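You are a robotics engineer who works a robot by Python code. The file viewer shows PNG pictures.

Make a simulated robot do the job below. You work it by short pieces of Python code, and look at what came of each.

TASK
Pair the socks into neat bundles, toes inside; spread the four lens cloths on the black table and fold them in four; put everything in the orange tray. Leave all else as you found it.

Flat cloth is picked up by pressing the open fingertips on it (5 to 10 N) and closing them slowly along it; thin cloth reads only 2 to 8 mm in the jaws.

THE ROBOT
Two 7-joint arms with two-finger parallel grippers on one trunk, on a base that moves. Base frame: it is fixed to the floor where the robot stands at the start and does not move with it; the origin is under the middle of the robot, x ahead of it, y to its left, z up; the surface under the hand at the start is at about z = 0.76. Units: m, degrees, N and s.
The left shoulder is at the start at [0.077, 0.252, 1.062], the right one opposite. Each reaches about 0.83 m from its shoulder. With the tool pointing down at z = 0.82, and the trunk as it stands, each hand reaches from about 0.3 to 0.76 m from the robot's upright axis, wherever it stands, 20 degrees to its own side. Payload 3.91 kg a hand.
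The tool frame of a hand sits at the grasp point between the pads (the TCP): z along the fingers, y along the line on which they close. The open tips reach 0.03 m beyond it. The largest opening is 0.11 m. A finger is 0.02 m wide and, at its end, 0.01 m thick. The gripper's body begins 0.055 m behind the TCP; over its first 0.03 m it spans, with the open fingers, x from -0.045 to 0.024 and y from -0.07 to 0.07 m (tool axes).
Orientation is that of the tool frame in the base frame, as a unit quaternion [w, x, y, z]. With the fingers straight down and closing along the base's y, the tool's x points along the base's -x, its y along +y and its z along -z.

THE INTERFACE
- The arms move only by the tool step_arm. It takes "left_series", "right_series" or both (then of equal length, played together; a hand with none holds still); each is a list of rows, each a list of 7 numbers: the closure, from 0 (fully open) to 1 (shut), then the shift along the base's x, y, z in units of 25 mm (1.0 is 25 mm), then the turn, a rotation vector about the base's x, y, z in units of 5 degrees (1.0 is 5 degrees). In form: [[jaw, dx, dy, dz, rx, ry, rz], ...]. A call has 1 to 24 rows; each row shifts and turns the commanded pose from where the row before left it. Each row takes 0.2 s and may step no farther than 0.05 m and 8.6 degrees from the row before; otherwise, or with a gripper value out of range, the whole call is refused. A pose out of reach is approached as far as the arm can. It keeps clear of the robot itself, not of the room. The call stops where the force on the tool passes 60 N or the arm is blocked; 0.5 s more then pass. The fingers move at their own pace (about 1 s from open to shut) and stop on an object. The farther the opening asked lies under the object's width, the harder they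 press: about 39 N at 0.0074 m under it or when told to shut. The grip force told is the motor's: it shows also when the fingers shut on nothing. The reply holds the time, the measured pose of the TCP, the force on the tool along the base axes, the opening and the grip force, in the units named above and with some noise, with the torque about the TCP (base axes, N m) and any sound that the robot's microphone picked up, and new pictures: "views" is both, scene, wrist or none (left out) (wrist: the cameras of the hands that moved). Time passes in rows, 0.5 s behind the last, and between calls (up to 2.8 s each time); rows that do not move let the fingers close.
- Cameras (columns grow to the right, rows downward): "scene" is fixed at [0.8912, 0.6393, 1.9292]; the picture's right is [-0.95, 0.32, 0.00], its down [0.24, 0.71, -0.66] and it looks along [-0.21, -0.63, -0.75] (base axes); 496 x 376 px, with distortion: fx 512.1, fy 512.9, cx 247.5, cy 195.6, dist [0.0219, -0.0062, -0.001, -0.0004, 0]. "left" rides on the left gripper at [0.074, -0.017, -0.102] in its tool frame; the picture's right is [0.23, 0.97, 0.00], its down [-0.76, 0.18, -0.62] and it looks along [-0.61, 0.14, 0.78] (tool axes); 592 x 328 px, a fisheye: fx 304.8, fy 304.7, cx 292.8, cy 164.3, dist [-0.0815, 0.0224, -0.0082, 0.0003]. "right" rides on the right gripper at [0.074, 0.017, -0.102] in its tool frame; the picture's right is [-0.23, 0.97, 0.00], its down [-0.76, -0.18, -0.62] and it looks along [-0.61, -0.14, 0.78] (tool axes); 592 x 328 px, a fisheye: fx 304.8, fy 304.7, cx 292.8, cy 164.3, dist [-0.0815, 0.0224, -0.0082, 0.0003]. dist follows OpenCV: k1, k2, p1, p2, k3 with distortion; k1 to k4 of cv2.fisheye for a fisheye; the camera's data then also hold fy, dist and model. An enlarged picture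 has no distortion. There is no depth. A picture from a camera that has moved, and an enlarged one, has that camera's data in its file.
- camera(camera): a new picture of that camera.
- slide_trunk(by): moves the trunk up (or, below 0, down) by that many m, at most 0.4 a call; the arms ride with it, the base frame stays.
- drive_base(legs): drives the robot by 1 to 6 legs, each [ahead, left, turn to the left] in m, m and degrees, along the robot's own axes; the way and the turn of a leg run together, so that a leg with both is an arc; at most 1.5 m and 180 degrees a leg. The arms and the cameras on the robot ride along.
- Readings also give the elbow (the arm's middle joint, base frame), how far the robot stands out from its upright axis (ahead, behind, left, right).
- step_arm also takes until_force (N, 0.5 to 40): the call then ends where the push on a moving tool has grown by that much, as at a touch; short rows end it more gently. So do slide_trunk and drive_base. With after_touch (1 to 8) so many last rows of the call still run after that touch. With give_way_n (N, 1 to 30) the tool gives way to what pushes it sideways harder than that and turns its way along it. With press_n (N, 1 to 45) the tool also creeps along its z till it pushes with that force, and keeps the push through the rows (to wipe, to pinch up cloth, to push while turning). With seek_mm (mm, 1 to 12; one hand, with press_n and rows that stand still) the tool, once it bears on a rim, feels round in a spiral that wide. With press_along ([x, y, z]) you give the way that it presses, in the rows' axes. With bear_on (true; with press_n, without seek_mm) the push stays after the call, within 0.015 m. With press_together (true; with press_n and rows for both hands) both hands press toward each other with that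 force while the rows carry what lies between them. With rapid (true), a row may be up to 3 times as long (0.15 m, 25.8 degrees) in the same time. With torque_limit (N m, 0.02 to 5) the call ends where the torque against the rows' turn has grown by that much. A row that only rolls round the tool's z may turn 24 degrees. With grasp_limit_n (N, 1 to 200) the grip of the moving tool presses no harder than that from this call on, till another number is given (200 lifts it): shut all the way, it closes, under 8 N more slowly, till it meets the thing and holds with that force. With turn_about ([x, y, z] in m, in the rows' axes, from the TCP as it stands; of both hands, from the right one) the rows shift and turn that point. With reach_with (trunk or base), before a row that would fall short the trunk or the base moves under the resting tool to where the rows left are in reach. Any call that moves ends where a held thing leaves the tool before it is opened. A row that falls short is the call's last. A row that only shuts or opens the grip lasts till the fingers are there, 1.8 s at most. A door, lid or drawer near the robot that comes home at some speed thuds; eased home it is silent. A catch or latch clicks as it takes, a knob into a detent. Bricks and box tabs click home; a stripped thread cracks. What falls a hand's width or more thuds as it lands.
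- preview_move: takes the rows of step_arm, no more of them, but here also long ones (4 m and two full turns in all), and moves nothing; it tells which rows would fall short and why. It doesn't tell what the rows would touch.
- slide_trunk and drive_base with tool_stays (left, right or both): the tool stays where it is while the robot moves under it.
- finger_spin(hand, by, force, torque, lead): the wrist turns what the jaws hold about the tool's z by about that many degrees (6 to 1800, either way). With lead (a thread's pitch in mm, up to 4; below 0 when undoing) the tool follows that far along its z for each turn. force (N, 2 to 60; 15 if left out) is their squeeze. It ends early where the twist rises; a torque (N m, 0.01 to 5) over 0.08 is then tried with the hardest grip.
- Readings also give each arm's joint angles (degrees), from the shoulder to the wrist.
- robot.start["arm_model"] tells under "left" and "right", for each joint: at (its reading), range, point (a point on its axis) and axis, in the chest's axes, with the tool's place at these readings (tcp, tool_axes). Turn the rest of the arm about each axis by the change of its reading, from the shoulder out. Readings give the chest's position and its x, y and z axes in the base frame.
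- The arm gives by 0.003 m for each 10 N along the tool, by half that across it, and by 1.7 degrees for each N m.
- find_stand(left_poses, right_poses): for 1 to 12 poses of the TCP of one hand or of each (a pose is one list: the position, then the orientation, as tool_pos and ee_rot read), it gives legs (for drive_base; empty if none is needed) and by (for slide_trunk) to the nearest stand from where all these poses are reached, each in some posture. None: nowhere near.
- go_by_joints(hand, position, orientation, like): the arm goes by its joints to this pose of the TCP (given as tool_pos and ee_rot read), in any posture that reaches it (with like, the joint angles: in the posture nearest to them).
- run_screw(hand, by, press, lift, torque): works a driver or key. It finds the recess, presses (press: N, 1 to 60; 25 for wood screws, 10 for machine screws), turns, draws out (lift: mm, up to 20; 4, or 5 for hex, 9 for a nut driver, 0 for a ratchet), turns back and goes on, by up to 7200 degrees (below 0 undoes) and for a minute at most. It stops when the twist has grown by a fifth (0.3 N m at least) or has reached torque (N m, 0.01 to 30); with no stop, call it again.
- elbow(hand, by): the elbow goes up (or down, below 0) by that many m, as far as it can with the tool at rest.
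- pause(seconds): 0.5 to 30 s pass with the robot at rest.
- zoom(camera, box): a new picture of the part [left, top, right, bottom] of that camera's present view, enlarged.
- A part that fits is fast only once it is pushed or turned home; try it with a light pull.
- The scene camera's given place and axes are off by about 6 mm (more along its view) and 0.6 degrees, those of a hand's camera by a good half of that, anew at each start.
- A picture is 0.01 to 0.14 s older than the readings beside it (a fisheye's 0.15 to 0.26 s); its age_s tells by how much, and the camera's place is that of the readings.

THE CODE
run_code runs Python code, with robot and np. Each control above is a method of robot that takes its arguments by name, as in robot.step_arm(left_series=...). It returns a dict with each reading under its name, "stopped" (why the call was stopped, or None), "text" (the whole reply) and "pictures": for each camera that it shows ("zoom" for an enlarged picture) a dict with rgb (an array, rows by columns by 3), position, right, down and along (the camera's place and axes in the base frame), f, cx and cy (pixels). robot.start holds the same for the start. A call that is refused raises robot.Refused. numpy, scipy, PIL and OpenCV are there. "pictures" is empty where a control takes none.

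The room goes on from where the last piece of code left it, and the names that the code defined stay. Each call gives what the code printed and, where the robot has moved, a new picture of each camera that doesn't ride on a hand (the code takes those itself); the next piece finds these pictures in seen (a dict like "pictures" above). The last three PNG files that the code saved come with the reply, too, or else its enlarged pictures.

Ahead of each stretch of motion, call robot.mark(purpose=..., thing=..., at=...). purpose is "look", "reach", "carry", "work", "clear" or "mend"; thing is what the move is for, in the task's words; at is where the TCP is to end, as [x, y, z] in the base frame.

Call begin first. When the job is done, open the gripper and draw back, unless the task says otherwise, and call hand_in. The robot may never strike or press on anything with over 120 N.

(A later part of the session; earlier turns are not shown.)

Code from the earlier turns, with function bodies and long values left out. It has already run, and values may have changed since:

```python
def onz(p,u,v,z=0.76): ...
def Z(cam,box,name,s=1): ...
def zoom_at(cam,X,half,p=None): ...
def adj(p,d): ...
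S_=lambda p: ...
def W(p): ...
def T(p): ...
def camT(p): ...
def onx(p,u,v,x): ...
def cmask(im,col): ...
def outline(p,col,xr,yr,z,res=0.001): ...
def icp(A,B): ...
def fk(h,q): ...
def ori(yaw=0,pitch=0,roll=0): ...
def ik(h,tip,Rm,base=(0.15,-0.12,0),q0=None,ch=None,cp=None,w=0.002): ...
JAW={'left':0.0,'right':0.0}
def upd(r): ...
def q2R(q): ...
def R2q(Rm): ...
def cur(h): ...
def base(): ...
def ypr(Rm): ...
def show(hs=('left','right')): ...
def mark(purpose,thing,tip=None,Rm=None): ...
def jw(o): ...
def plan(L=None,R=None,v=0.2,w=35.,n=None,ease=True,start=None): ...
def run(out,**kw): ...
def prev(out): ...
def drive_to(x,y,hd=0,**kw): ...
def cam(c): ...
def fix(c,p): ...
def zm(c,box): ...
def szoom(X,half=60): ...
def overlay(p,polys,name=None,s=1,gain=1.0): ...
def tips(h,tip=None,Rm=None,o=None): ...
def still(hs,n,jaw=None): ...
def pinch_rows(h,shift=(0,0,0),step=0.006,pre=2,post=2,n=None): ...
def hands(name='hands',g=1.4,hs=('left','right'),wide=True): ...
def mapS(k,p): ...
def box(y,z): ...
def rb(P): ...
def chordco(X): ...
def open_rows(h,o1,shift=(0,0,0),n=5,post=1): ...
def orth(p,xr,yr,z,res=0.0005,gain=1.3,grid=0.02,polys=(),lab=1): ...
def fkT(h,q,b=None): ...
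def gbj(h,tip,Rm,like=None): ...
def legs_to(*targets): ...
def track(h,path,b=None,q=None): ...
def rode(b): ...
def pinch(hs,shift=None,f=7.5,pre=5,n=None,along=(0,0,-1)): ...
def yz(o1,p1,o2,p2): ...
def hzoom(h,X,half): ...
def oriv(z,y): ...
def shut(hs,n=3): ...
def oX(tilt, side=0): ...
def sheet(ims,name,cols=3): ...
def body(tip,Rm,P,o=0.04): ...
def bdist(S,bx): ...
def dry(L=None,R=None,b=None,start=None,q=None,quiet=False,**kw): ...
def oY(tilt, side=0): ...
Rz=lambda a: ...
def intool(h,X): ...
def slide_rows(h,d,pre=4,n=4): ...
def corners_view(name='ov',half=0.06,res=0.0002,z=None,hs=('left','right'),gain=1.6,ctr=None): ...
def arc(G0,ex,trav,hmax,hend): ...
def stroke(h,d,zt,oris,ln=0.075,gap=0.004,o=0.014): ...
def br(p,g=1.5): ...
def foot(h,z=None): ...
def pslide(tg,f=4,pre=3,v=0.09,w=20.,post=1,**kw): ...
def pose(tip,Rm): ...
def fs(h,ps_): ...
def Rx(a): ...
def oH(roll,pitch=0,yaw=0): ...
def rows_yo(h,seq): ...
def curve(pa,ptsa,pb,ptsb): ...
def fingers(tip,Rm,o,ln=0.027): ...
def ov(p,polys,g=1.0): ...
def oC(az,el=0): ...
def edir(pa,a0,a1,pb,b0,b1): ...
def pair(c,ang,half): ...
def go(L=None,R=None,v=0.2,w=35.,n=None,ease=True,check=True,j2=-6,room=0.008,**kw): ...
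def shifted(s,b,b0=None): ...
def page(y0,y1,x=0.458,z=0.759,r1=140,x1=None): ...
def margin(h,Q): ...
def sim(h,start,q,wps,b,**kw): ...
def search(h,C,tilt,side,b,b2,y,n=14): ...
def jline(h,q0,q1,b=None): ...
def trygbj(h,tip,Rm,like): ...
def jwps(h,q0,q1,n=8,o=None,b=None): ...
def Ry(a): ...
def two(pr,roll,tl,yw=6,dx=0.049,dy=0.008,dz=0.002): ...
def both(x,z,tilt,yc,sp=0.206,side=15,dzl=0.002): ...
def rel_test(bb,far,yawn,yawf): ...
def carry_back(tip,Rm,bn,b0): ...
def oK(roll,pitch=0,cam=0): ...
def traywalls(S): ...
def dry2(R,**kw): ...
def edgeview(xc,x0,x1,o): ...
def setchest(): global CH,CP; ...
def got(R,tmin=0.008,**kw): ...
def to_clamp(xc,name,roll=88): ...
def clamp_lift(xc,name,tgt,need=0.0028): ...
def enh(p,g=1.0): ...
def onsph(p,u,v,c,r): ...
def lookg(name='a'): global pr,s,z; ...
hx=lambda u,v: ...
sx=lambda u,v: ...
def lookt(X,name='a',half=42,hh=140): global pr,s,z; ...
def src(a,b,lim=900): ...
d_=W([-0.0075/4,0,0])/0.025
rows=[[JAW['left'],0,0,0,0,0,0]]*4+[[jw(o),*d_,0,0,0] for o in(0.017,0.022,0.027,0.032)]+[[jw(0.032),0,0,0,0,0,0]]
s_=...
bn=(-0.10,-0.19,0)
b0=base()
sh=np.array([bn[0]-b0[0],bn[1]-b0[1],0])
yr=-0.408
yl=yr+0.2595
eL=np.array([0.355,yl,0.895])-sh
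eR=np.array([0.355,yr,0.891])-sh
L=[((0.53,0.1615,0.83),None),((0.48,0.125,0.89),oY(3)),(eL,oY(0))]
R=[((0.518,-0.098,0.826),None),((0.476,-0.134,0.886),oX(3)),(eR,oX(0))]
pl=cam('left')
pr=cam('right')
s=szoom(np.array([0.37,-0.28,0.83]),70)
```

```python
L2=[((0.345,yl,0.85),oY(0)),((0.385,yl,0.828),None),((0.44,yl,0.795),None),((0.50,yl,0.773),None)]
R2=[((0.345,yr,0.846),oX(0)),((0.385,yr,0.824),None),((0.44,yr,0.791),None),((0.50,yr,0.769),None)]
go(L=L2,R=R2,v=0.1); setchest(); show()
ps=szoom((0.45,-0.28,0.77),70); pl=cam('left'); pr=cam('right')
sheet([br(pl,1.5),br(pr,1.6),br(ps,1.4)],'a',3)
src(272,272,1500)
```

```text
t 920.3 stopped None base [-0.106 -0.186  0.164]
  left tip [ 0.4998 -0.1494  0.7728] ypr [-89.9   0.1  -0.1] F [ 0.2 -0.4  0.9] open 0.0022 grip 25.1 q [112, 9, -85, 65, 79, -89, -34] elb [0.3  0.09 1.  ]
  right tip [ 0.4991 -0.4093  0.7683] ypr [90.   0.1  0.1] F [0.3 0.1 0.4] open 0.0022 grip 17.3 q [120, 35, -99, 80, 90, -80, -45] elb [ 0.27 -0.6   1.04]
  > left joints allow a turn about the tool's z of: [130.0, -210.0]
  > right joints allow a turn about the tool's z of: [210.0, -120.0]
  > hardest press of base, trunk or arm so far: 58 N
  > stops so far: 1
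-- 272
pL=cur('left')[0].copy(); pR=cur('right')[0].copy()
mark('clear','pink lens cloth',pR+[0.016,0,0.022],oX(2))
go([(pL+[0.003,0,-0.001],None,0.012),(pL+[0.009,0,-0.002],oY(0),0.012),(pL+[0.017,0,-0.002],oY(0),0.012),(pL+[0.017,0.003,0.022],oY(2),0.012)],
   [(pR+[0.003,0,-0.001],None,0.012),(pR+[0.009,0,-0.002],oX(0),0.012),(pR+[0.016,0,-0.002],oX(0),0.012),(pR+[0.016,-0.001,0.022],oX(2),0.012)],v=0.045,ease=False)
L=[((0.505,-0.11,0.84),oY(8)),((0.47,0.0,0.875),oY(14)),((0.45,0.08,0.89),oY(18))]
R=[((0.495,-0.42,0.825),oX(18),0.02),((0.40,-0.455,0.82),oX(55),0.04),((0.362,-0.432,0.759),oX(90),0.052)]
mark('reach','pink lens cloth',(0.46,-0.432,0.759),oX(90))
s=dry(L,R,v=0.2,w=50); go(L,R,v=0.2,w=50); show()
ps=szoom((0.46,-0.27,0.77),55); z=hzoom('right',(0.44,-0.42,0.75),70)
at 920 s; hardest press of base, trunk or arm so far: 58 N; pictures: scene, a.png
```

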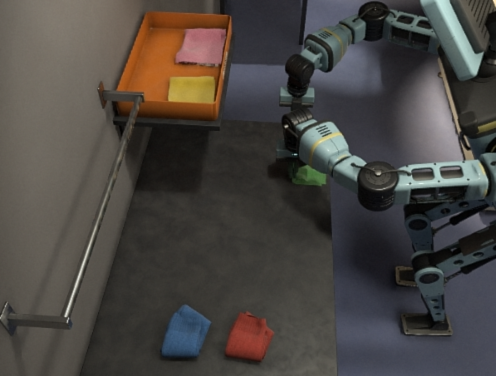

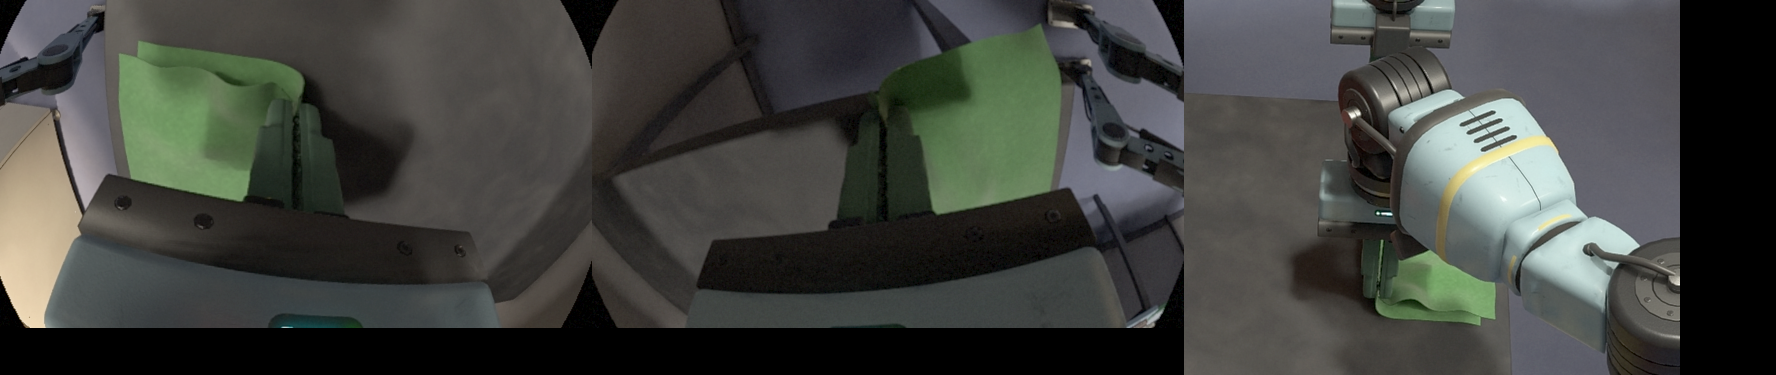

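```python
pL=cur('left')[0].copy(); pR=cur('right')[0].copy()
mark('clear','green lens cloth',pR+[0.016,0,0.022],oX(2))
go([(pL+[0.003,0,-0.001],None,0.012),(pL+[0.009,0,-0.002],oY(0),0.012),(pL+[0.017,0,-0.002],oY(0),0.012),(pL+[0.017,0.003,0.022],oY(2),0.012)],
   [(pR+[0.003,0,-0.001],None,0.012),(pR+[0.009,0,-0.002],oX(0),0.012),(pR+[0.016,0,-0.002],oX(0),0.012),(pR+[0.016,-0.001,0.022],oX(2),0.012)],v=0.045,ease=False)
L=[((0.505,-0.11,0.84),oY(8)),((0.47,0.0,0.875),oY(14)),((0.45,0.08,0.89),oY(18))]
R=[((0.495,-0.42,0.825),oX(18),0.02),((0.40,-0.455,0.82),oX(55),0.04),((0.362,-0.432,0.759),oX(90),0.052)]
mark('reach','green lens cloth',(0.46,-0.432,0.759),oX(90))
s_=dry(L,R,v=0.2,w=50); go(L,R,v=0.2,w=50); setchest(); show()
ps=szoom((0.46,-0.27,0.77),62); z=hzoom('right',np.array((0.44,-0.42,0.75)),70)
sheet([orth(ps,(0.36,0.56),(-0.47,-0.09),0.762,res=0.0004,gain=1.4),ov(z,fingers(np.array([0.46,-0.432,0.759]),oX(90),0.052),1.8)],'a',2)
```

```text
left n 13 err 0.0002 min [114, 8, -83, 62, 76, -92, -37] max [119, 54, -78, 111, 79, -89, -28] elb [0.19 0.32 1.05] {}
right n 13 err 0.0001 min [86, 34, -118, 78, -57, -92, -46] max [125, 68, -97, 143, 89, -69, 27] elb [ 0.14 -0.7   0.92] {}
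   hand-hand 0.143
t 925.1 stopped None base [-0.106 -0.186  0.164]
  left tip [0.4501 0.0805 0.89  ] ypr [-90.    0.2  17.9] F [0.9 0.2 1.7] open 0.0122 grip 0.2 q [119, 54, -79, 111, 77, -89, -34] elb [0.19 0.32 1.05]
  right tip [ 0.3615 -0.4317  0.7587] ypr [ 90.1  -0.2 -90. ] F [ 0.  -0.1  0.8] open 0.0521 grip 0.1 q [86, 55, -118, 126, -57, -92, 26] elb [ 0.14 -0.7   0.92]
  > left joints allow a turn about the tool's z of: [140.0, -210.0]
  > right joints allow a turn about the tool's z of: [150.0, -210.0]
  > hardest press of base, trunk or arm so far: 58 N
  > stops so far: 1
at 925 s; hardest press of base, trunk or arm so far: 58 N; pictures: scene, a.png
```

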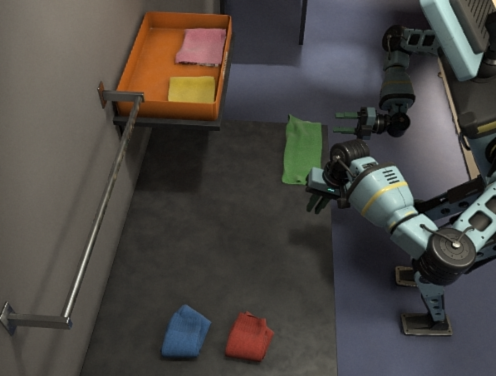

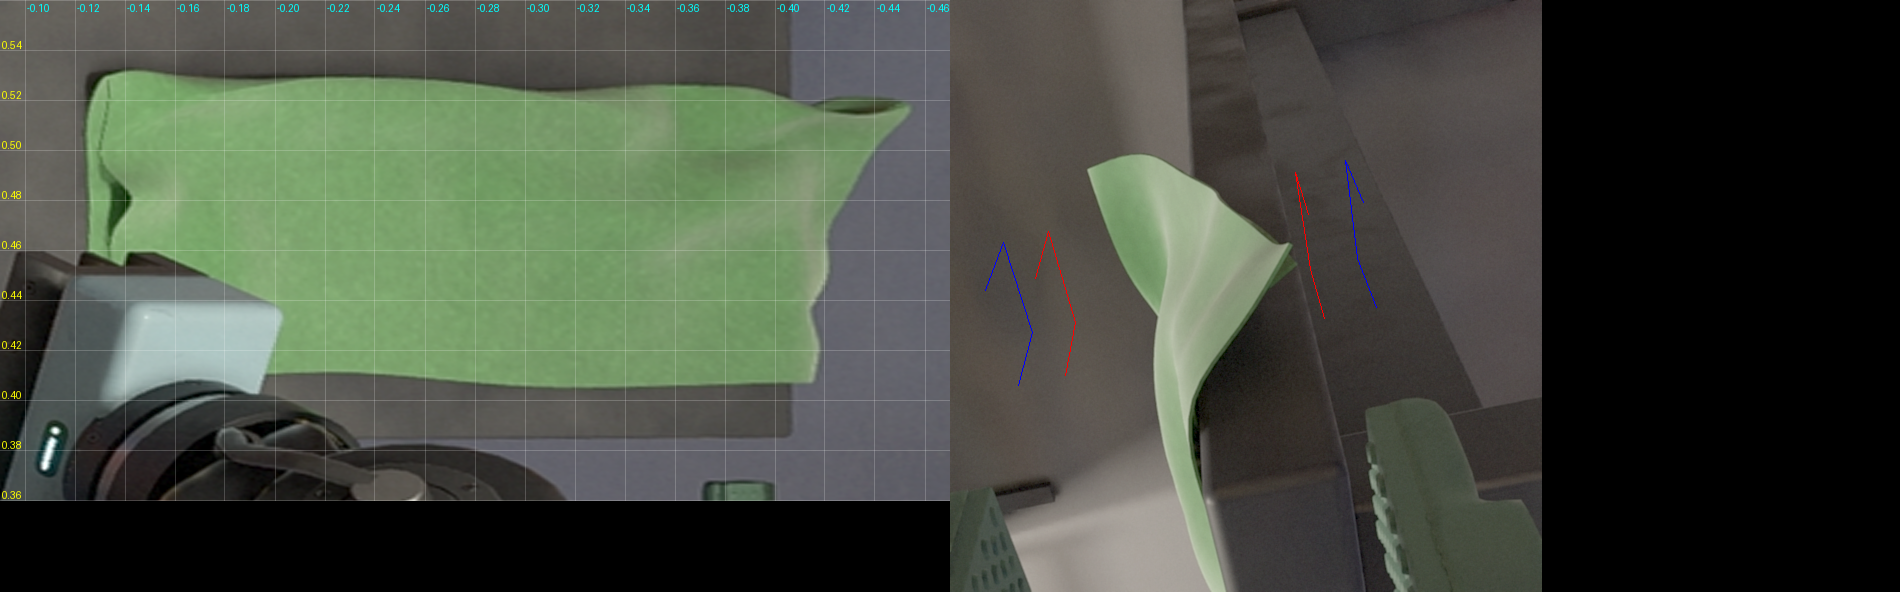

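```python
s=szoom(np.array([0.47,-0.41,0.765]),26)
print(z['position'].round(3))
for nm,(u_,v_),xs in [('near corner top',(341,243),(0.402,0.407,0.412)),('near corner bottom',(347,264),(0.402,0.407,0.412)),('fin tip',(137,170),(0.51,0.52)),('fin2',(190,155),(0.50,0.515)),('mid',(265,190),(0.45,0.47,0.49))]:
    print(nm,[onx(z,u_,v_,x).round(4).tolist() for x in xs])
zl=hzoom('left',np.array([0.46,-0.14,0.77]),45)
sheet([br(s,1.5).resize((992,752)),br(hzoom('right',np.array((0.45,-0.43,0.76)),42),1.7).resize((752,752))],'a',2)
```

```text
[ 0.23  -0.508  0.743]
near corner top [[0.402, -0.4484, 0.7378], [0.407, -0.4467, 0.7377], [0.412, -0.445, 0.7375]]
near corner bottom [[0.402, -0.445, 0.7374], [0.407, -0.4431, 0.7372], [0.412, -0.4413, 0.7371]]
fin tip [[0.51, -0.4398, 0.7807], [0.52, -0.4374, 0.782]]
fin2 [[0.5, -0.4427, 0.7663], [0.515, -0.4391, 0.7676]]
mid [[0.45, -0.4453, 0.7493], [0.47, -0.4396, 0.7499], [0.49, -0.4339, 0.7505]]
at 925 s; hardest press of base, trunk or arm so far: 58 N; pictures: a.png
```

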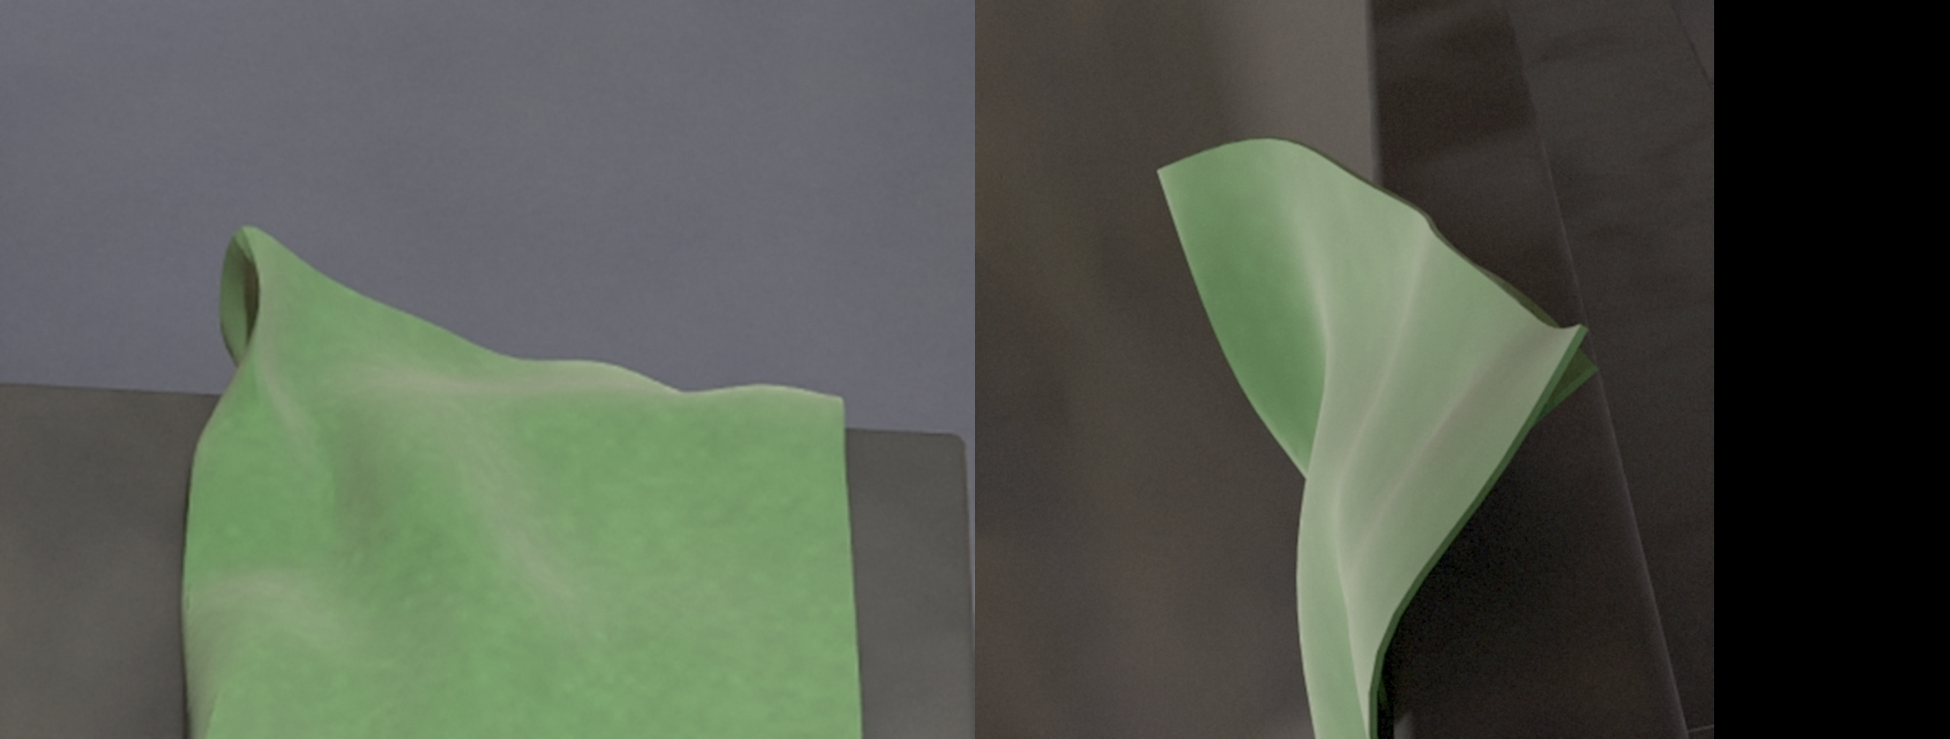

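```python
def page2(y0,y1,x,yaw,x1=None,r1=140):
    return [(p_,Rm_@oX(90).T@Rz(yaw)@oX(90)) for p_,Rm_ in page(y0,y1,x=x,x1=x1,r1=r1)]
yw=13; Rc=Rz(yw)@oX(90); tc=np.array([0.472,-0.4345,0.759])
for bb in(base(),(-0.12,-0.105,0),(-0.14,-0.08,0)):
    print(bb)
    d=dry(R=[((0.375,-0.445,0.757),Rz(6)@oX(90)),(tc,Rc)],b=bb); d=dry(R=page2(-0.4345,-0.155,0.472,yw),b=bb,**d); print(d['q']['right'].round())
ov(z,fingers(tc-[0,0,0.002],Rc,0.062),1.8).save('a.png')
```

```text
(np.float64(-0.1055134376927152), np.float64(-0.18631777818089584), np.float64(0.16401959842634994))
right n 6 err 0.0 min [86, 55, -120, 111, -60, -92, 26] max [97, 60, -117, 127, -57, -65, 41] elb [ 0.16 -0.7   0.96] {'table': 0.001}
   hand-hand 0.394
right n 22 err 0.0002 min [97, -11, -131, 92, -57, -104, -96] max [129, 58, -117, 129, 19, -63, 41] elb [ 0.29 -0.35  1.02] {'table': -0.017}
   hand-hand 0.124
[ 120.  -11. -131.   92.   19. -104.  -96.]
(-0.12, -0.105, 0)
right n 6 err 0.0002 min [90, 64, -121, 104, -66, -81, 37] max [99, 71, -118, 123, -60, -57, 54] elb [ 0.11 -0.65  0.98] {'table': 0.001}
   hand-hand 0.394
right n 22 err 0.0002 min [99, 1, -133, 102, -66, -103, -95] max [132, 68, -118, 130, 11, -51, 54] elb [ 0.29 -0.34  1.03] {'table': -0.017}
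   hand-hand 0.124
[ 121.    1. -133.  102.   11. -103.  -95.]
(-0.14, -0.08, 0)
right n 6 err 0.0 min [92, 64, -121, 99, -69, -76, 41] max [100, 72, -118, 120, -60, -53, 60] elb [ 0.09 -0.62  0.98] {'table': 0.001}
   hand-hand 0.394
right n 22 err 0.0002 min [100, 4, -135, 99, -69, -100, -93] max [135, 68, -118, 127, 10, -46, 60] elb [ 0.27 -0.34  1.04] {'table': -0.017}
   hand-hand 0.124
[ 123.    4. -135.  102.   10. -100.  -93.]
at 925 s; hardest press of base, trunk or arm so far: 58 N; pictures: a.png
```

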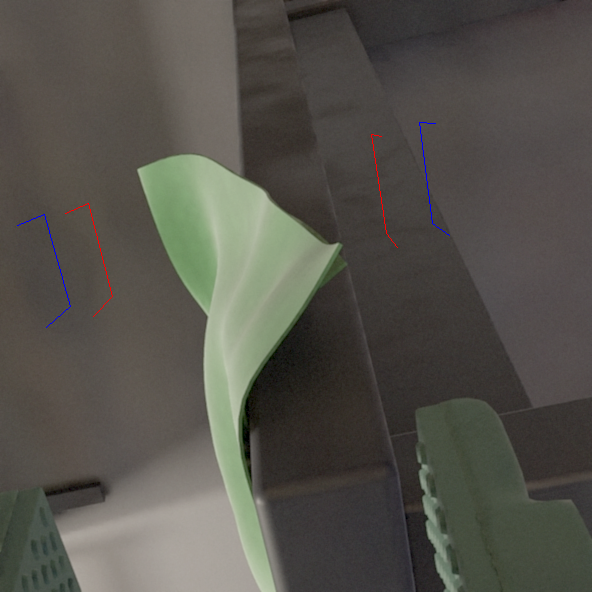

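```python
Rl=oY(8,-22)
Lw=[((0.46,-0.10,0.86),oY(12,-14),0.003),((0.467,-0.265,0.80),Rl,0.003),((0.467,-0.275,0.779),Rl,0.003)]
d=dry(L=Lw); print(d['q']['left'].round())
mark('work','green lens cloth',(0.448,-0.269,0.77),Rl)
go(L=Lw,v=0.22)
tp=cur('left')[0].copy()
run({'left':rows_yo('left',[(tp-[0,0,0.002*i],0.003) for i in range(1,8)])},until_force=2.5)
pslide({'left':[((0.448,-0.269),None)]},f=3.5,v=0.04,pre=2); show(['left'])
mark('clear','green lens cloth',(0.45,0.0,0.89),oY(18))
go(L=[((0.448,-0.262,0.80),Rl,0.003),((0.45,-0.13,0.87),oY(14,-12),0.003),((0.45,0.0,0.89),oY(18),0.003)],v=0.22); setchest()
ps=szoom((0.46,-0.27,0.77),62); z=hzoom('right',np.array((0.44,-0.42,0.75)),70)
tc=np.array([0.462,-0.4335,0.759])
sheet([orth(ps,(0.36,0.56),(-0.47,-0.09),0.762,res=0.0004,gain=1.4),ov(z,fingers(tc,oX(90),0.062),1.8)],'a',2)
```

```text
left n 12 err 0.0002 min [107, 8, -81, 77, 75, -89, -34] max [119, 54, -78, 111, 80, -70, -22] elb [0.3  0.08 0.97] {}
   hand-hand 0.173
[107.   8. -81.  77.  75. -70. -24.]
STOPPED: stopped in row 7 (left hand): the force on the tool changed by as much as was asked; the commanded pose now lies on the row's line, as far along as the tool got
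t 931.8 stopped None base [-0.106 -0.186  0.164]
  left tip [ 0.4482 -0.2693  0.7708] ypr [-92.9  21.6   8.9] F [1.8 0.6 3.9] open 0.0022 grip 0.0 q [106, 10, -82, 83, 73, -70, -20] elb [0.29 0.09 0.97]
  > left joints allow a turn about the tool's z of: [150.0, -220.0]
  > hardest press of base, trunk or arm so far: 58 N
  > stops so far: 1
at 934 s; hardest press of base, trunk or arm so far: 58 N; pictures: scene, a.png
```

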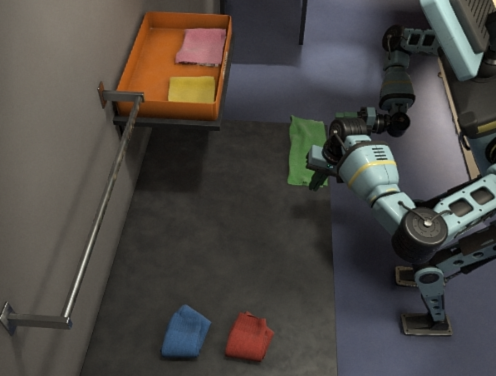

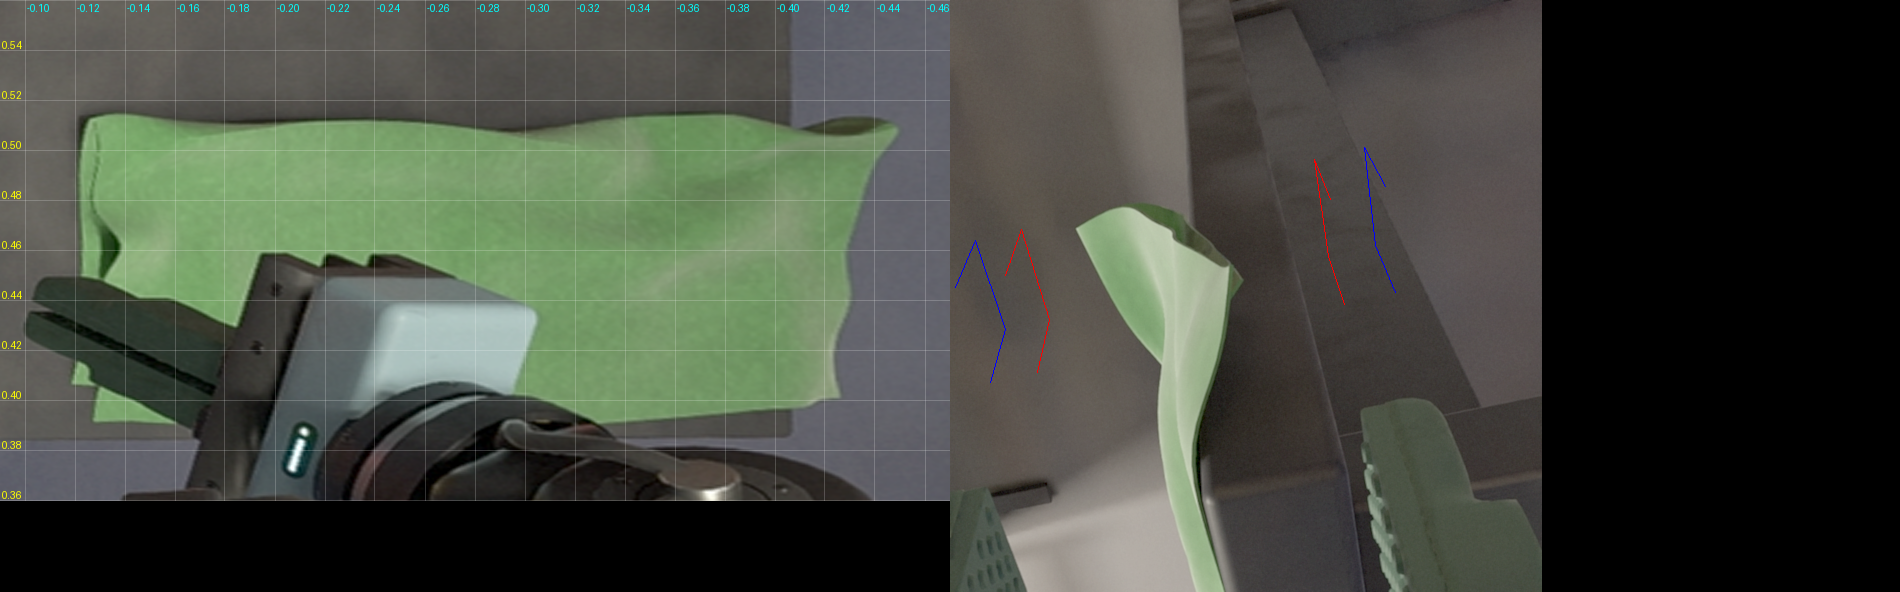

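```python
print([onx(z,278,266,x).round(4).tolist() for x in(0.395,0.40)],[onx(z,293,281,x).round(4).tolist() for x in(0.395,0.40,0.41)],[onx(z,225,232,x).round(4).tolist() for x in(0.45,0.46)])
mark('reach','green lens cloth',tc,oX(90))
drive_to(-0.12,-0.105,0,tool_stays='right'); setchest(); show(['right'])
tc=np.array([0.462,-0.4335,0.759])
go(R=[(tc,oX(90),0.048)],v=0.1)
run({'right':rows_yo('right',[(tc,0.03),(tc,0.016),(tc,0),(tc,0),(tc,0),(tc,0)])}); show(['right'])
z=hzoom('right',np.array((0.46,-0.43,0.76)),90); s=szoom(np.array([0.46,-0.39,0.765]),32)
sheet([br(z,1.8),br(s,1.5).resize((783,592))],'a',2)
```

```text
[[0.395, -0.45, 0.7473], [0.4, -0.4482, 0.7474]] [[0.395, -0.4472, 0.7455], [0.4, -0.4453, 0.7456], [0.41, -0.4416, 0.7458]] [[0.45, -0.4396, 0.7578], [0.46, -0.4364, 0.7585]]
t 936.8 stopped None base [-0.118 -0.108  0.064]
  right tip [ 0.3621 -0.4333  0.7585] ypr [ 90.   -0.2 -90.2] F [-0.3  0.1  0.5] open 0.0521 grip 0.1 q [90, 67, -120, 123, -60, -81, 37] elb [ 0.08 -0.66  0.96]
  > hardest press of base, trunk or arm so far: 58 N
  > stops so far: 1
t 941.3 stopped None base [-0.119 -0.108  0.064]
  right tip [ 0.4623 -0.4333  0.7608] ypr [ 90.    0.1 -90.3] F [-0.5  1.2  3.7] open 0.0024 grip 38.8 q [95, 60, -114, 110, -52, -70, 40] elb [ 0.12 -0.63  0.96]
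  > right joints allow a turn about the tool's z of: [140.0, -220.0]
  > hardest press of base, trunk or arm so far: 58 N
  > stops so far: 1
at 941 s; hardest press of base, trunk or arm so far: 58 N; pictures: scene, a.png
```

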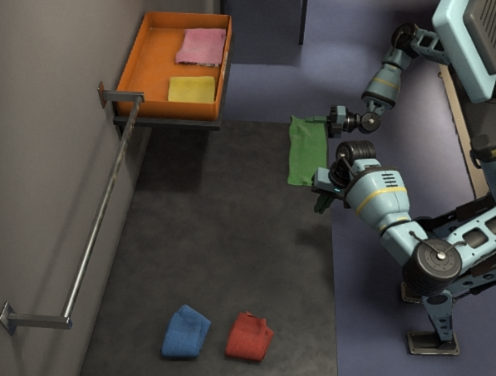

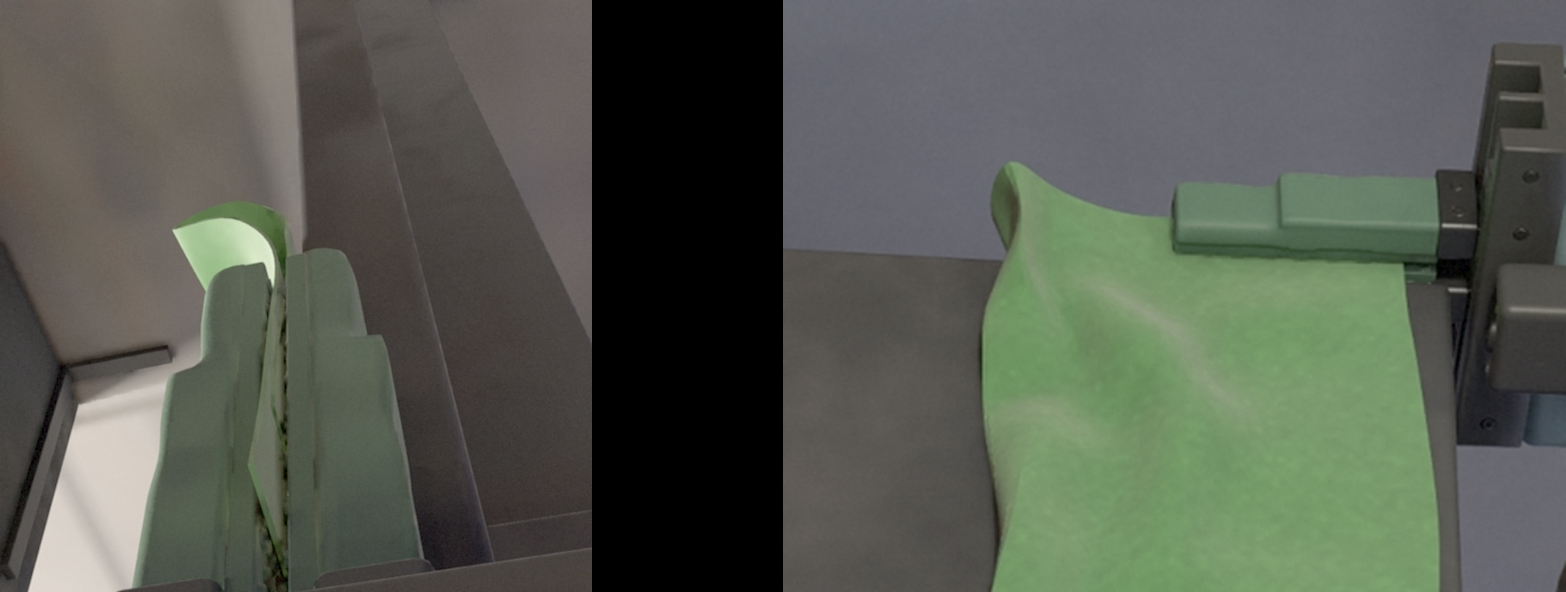

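```python
wp=page(-0.4335,-0.148,x=0.462,x1=0.464)
wp[-1]=((0.464,-0.152,0.80),oH(136))
d=dry(R=wp,v=0.13,w=45)
mark('work','green lens cloth',wp[-1][0],wp[-1][1])
go(R=wp,v=0.13,w=45); setchest(); show(['right'])
z=hzoom('right',np.array((0.47,-0.16,0.785)),100); s=szoom(np.array([0.46,-0.19,0.78]),40)
sheet([br(z,1.8),br(s,1.5).resize((783,592))],'a',2)
```

```text
right n 21 err 0.0002 min [95, 10, -129, 105, -52, -103, -100] max [120, 62, -114, 129, -14, -71, 40] elb [ 0.28 -0.4   0.99] {'table': -0.009}
   hand-hand 0.145
t 945.9 stopped None base [-0.119 -0.108  0.064]
  right tip [ 0.4629 -0.1528  0.7981] ypr [-90.2 -43.9  90.2] F [-0.1 -0.1  0.8] open 0.0024 grip 38.8 q [106, 14, -121, 105, -21, -101, -108] elb [ 0.27 -0.42  0.95]
  > right joints allow a turn about the tool's z of: [340.0, -90.0]
  > hardest press of base, trunk or arm so far: 58 N
  > stops so far: 1
at 946 s; hardest press of base, trunk or arm so far: 58 N; pictures: scene, a.png
```

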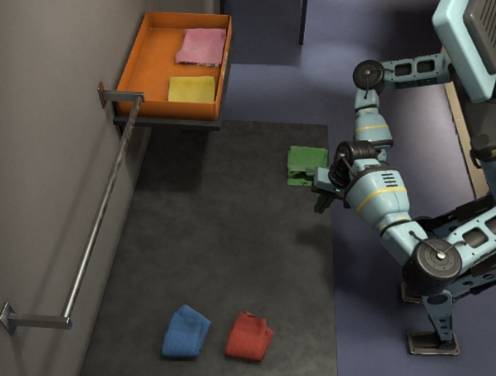

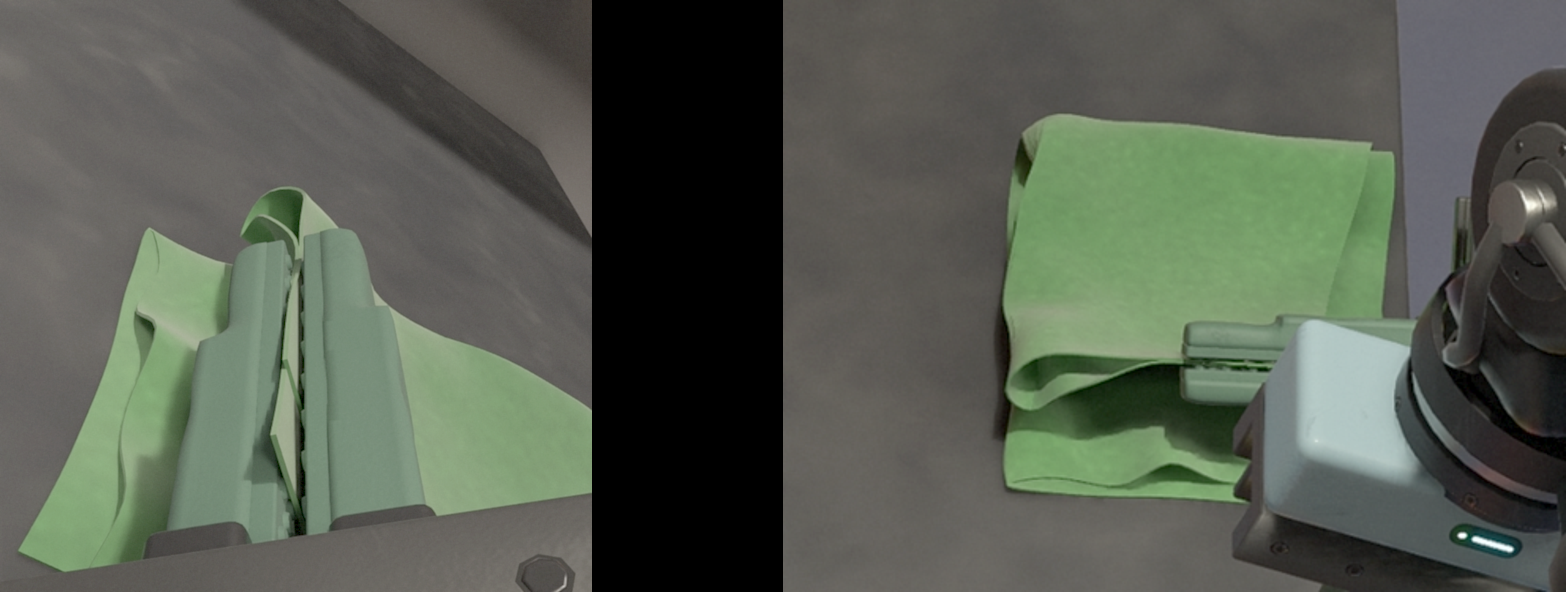

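```python
print('bottom far corner',onz(z,150,230,0.761).round(4),'bottom edge',onz(z,85,420,0.76).round(4),onz(z,20,551,0.76).round(4),'inner layer edge',onz(z,122,440,0.762).round(4),onz(z,92,568,0.762).round(4))
print('held hem',onx(z,272,435,0.405).round(4),onx(z,282,365,0.42).round(4),onx(z,290,188,0.505).round(4),onx(z,242,236,0.51).round(4))
orth(s,(0.36,0.56),(-0.32,-0.09),0.762,res=0.0003,gain=1.4).save('a.png')
```

```text
bottom far corner [ 0.5151 -0.1308  0.761 ] bottom edge [ 0.4413 -0.1293  0.76  ] [ 0.4091 -0.1257  0.76  ] inner layer edge [ 0.4382 -0.1364  0.762 ] [ 0.4092 -0.1365  0.762 ]
held hem [ 0.405  -0.1434  0.8039] [ 0.42   -0.1445  0.8042] [ 0.505  -0.1524  0.7941] [ 0.51   -0.1504  0.7748]
at 946 s; hardest press of base, trunk or arm so far: 58 N; pictures: a.png
```

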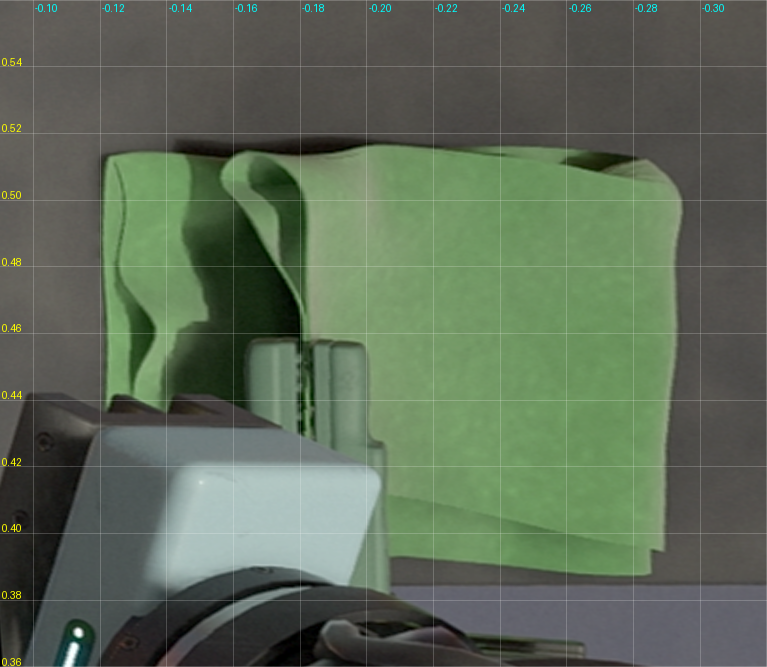

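```python
go(R=[((0.461,-0.146,0.789),oH(140))],v=0.04)
p0=cur('right')[0].copy(); u=np.array([0,np.cos(np.radians(40)),np.sin(np.radians(40))])
Rw=[(p0+0.02*u,oH(140),0.014),(p0+0.05*u,oH(140),0.014),((0.44,-0.14,0.875),oH(95,8),0.014),((0.425,-0.20,0.885),oH(45,35),0.012)]
d=dry(R=Rw,v=0.13,w=45)
mark('clear','green lens cloth',Rw[-1][0],Rw[-1][1])
run({'right':rows_yo('right',[(p0,0.014)]*3)})
go(R=Rw,v=0.13,w=45); setchest(); show(['right'])
pr=cam('right'); s=szoom(np.array([0.46,-0.20,0.77]),40)
sheet([br(pr,1.6).resize((1068,592)),br(s,1.5).resize((783,592))],'a',2)
```

```text
right n 16 err 0.0001 min [86, 9, -120, 103, -24, -105, -117] max [106, 26, -63, 129, 11, -100, -67] elb [ 0.22 -0.48  0.88] {'table': -0.007}
   hand-hand 0.09
t 952.1 stopped None base [-0.119 -0.108  0.064]
  right tip [ 0.4252 -0.2     0.8858] ypr [119.8 -35.1 -45.2] F [ 0.1 -0.5  0.7] open 0.0113 grip 0.1 q [86, 26, -62, 129, 11, -105, -67] elb [ 0.22 -0.48  0.88]
  > right joints allow a turn about the tool's z of: [160.0, -180.0]
  > hardest press of base, trunk or arm so far: 58 N
  > stops so far: 1
at 952 s; hardest press of base, trunk or arm so far: 58 N; pictures: scene, a.png
```

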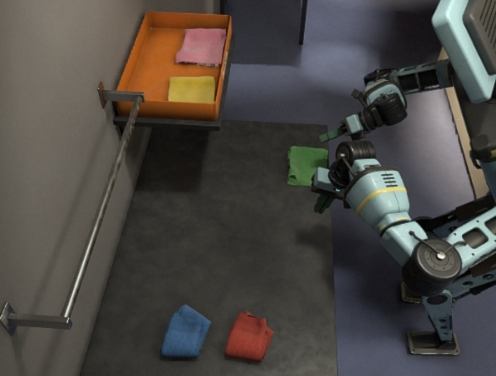

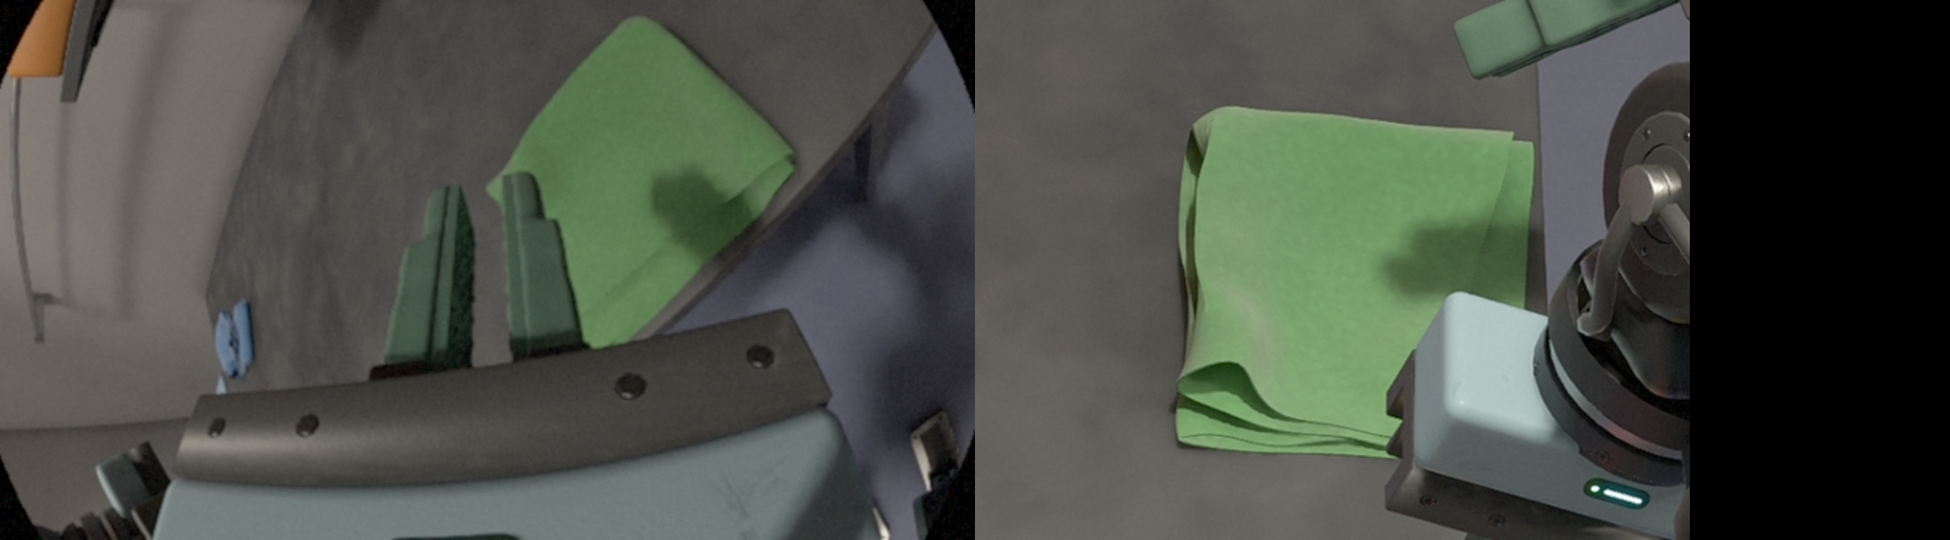

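```python
Rw=[((0.44,-0.235,0.865),Ry(-12)@Rx(12)@ori(70),0.006),((0.452,-0.235,0.83),Rx(28)@ori(30),0.003),((0.453,-0.228,0.805),oK(35),0.003)]
Lw=[((0.445,0.14,0.89),oY(18)),((0.44,0.18,0.89),oY(18)),((0.438,0.195,0.89),oY(18))]
d=dry(L=Lw,R=Rw,v=0.2,w=45); print(d['q'])
mark('reach','green lens cloth',(0.453,-0.228,0.77),oK(35))
go(L=Lw,R=Rw,v=0.2,w=45); setchest(); show()
pr=cam('right'); s=szoom(np.array([0.46,-0.20,0.77]),40)
sheet([orth(pr,(0.36,0.56),(-0.34,-0.08),0.765,res=0.0004,polys=foot('right'),gain=1.6),orth(s,(0.36,0.56),(-0.34,-0.08),0.762,res=0.0004,gain=1.4)],'a',2)
```

```text
left n 21 err 0.0001 min [119, 42, -80, 109, 75, -92, -39] max [120, 59, -78, 110, 77, -87, -24] elb [0.16 0.41 1.05] {}
right n 21 err 0.0001 min [73, 11, -62, 89, 11, -115, -67] max [88, 26, -13, 129, 59, -105, 34] elb [ 0.2  -0.42  0.83] {}
   hand-hand 0.161
{'left': array([119.0876,  58.5587, -78.2756, 110.1767,  77.3322, -87.4894, -39.2939]), 'right': array([  73.1626,   11.238 ,  -13.3043,   89.0826,   57.4064, -110.7035,   33.7518])}
t 957.1 stopped None base [-0.119 -0.108  0.064]
  left tip [0.4378 0.195  0.89  ] ypr [-90.    0.1  18. ] F [1.1 0.3 1.9] open 0.0024 grip 0.1 q [118, 58, -77, 110, 77, -88, -39] elb [0.16 0.41 1.05]
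  right tip [ 0.4526 -0.2272  0.8048] ypr [ 0.1  0.1 34.9] F [ 0.5 -0.2  0.2] open 0.0027 grip 0.1 q [80, 26, -34, 89, 76, -94, 41] elb [ 0.2  -0.49  0.87]
  > left joints allow a turn about the tool's z of: [130.0, -210.0]
  > right joints allow a turn about the tool's z of: [140.0, -210.0]
  > hardest press of base, trunk or arm so far: 58 N
  > stops so far: 1
at 957 s; hardest press of base, trunk or arm so far: 58 N; pictures: scene, a.png
```

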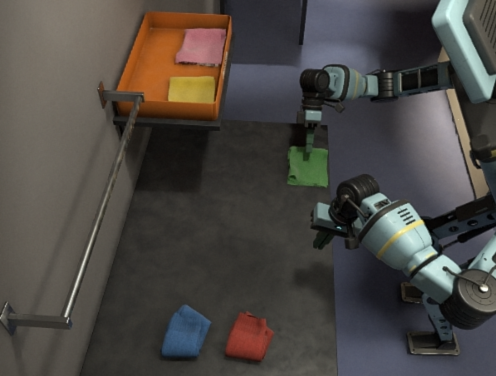

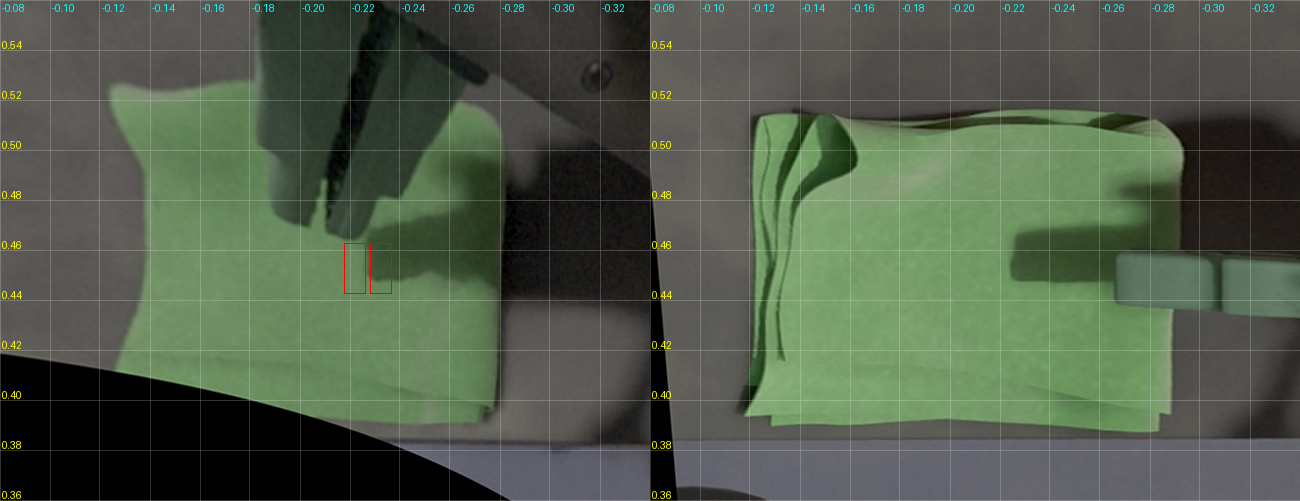

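```python
upd(robot.slide_trunk(by=0.12,tool_stays='right')); setchest(); show()
drive_to(0.176,-0.153,0,tool_stays='right'); setchest(); show()
pr=cam('right')
orth(pr,(0.36,0.56),(-0.34,-0.08),0.765,res=0.0004,polys=foot('right'),gain=1.6).save('a.png')
d=dry2([((0.453,-0.226,0.77),oK(35)),((0.585,-0.385,0.77),oK(35))]); xc=0.585
d=dry2([((xc,-0.44,0.805),oK(62),0.012),((xc,-0.462,0.785),oK(80),0.04),((xc,-0.458,0.762),oK(88),0.05),((xc,-0.4245,0.762),oK(88),0.05)],**d)
```

```text
t 959.6 stopped None base [-0.119 -0.108  0.064]
  left tip [0.4378 0.1943 1.009 ] ypr [-90.1   0.1  18. ] F [0.9 0.3 1.8] open 0.0024 grip 0.0 q [90, 50, -54, 104, 67, -99, -46] elb [0.15 0.39 1.11]
  right tip [ 0.452  -0.2276  0.803 ] ypr [-0.  -0.  34.8] F [ 0.1 -0.4  0.2] open 0.0027 grip 0.0 q [66, 23, -40, 71, 73, -81, 26] elb [ 0.17 -0.47  0.97]
  > hardest press of base, trunk or arm so far: 58 N
  > stops so far: 1
t 966.2 stopped None base [ 0.181 -0.151  0.164]
  left tip [0.7329 0.1486 1.0096] ypr [-90.    0.1  18. ] F [1.1 0.5 1.6] open 0.0024 grip 0.0 q [90, 50, -54, 104, 67, -99, -46] elb [0.45 0.34 1.11]
  right tip [ 0.4525 -0.2278  0.804 ] ypr [ 0.  -0.1 34.8] F [ 0.6 -0.3  0. ] open 0.0027 grip 0.1 q [30, 41, -44, 135, 53, -76, 60] elb [ 0.29 -0.61  0.92]
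  > hardest press of base, trunk or arm so far: 58 N
  > stops so far: 1
right n 9 err 0.0001 min [28, 40, -45, 105, 51, -76, 27] max [38, 52, -33, 135, 82, -69, 60] elb [ 0.31 -0.65  0.98] {}
   hand-hand 0.394
   tray 0.095 q [38, 52, -33, 105, 82, -71, 27]
right n 11 err 0.0001 min [30, 36, -33, 50, 82, -99, -27] max [38, 55, -18, 105, 129, -70, 27] elb [ 0.32 -0.59  0.92] {}
   hand-hand 0.394
   tray 0.095 q [36, 36, -20, 55, 128, -95, -26]
at 966 s; hardest press of base, trunk or arm so far: 58 N; pictures: scene, a.png
```

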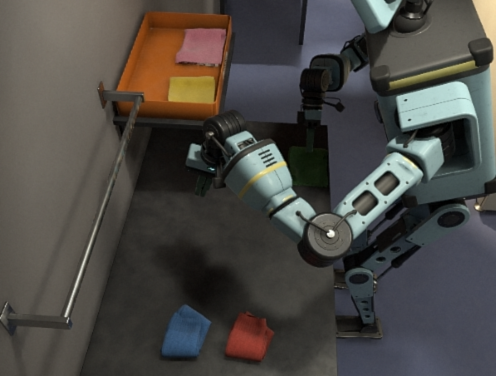

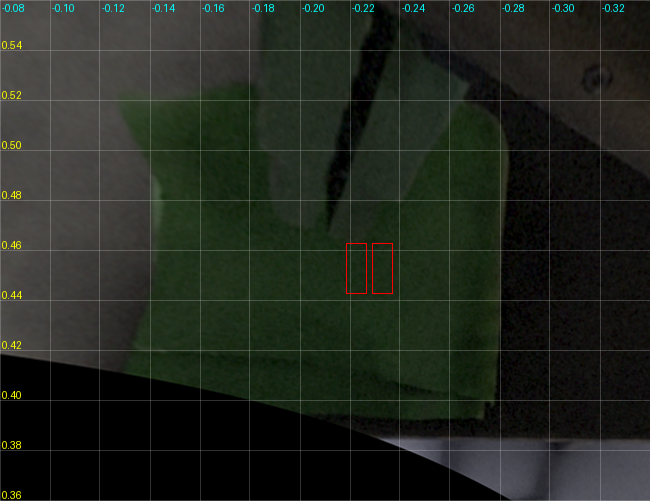

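```python
go(R=[((0.456,-0.226,0.774),oK(35))],v=0.06)
tp=cur('right')[0].copy()
run({'right':rows_yo('right',[(tp-[0,0,0.002*i],0.003) for i in range(1,8)])},until_force=2.5)
mark('carry','green lens cloth',(0.585,-0.387,0.768),oK(35))
pslide({'right':[((0.533,-0.297),None),((0.585,-0.387),None)]},f=3.5,v=0.1,pre=2); show(['right'])
pr=cam('right'); o1=orth(pr,(0.49,0.69),(-0.48,-0.24),0.765,res=0.0004,polys=foot('right'),gain=1.6)
to_clamp(0.585,'green lens cloth')
z,I=edgeview(0.585,0.522,0.645,0.05); s=szoom(np.array([0.585,-0.40,0.77]),45); sheet([o1,I,br(s,1.5)],'a',3)
```

```text
STOPPED: stopped in row 7 (right hand): the force on the tool changed by as much as was asked; the commanded pose now lies on the row's line, as far along as the tool got
t 972.9 stopped None base [ 0.181 -0.151  0.164]
  right tip [ 0.585 -0.387  0.767] ypr [-0.  -0.1 35.2] F [-0.2  0.5  3. ] open 0.0024 grip 0.2 q [37, 51, -32, 104, 82, -71, 26] elb [ 0.31 -0.65  0.97]
  > right joints allow a turn about the tool's z of: [150.0, -190.0]
  > hardest press of base, trunk or arm so far: 58 N
  > stops so far: 1
t 975.6 stopped None base [ 0.181 -0.151  0.164]
  right tip [ 0.5854 -0.425   0.7604] ypr [-0.3  0.2 87.6] F [-0.  -0.7  0.3] open 0.0502 grip 0.1 q [35, 35, -18, 55, 126, -96, -25] elb [ 0.32 -0.59  0.92]
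  > right joints allow a turn about the tool's z of: [210.0, -150.0]
  > hardest press of base, trunk or arm so far: 58 N
  > stops so far: 1
at 976 s; hardest press of base, trunk or arm so far: 58 N; pictures: scene, a.png
```

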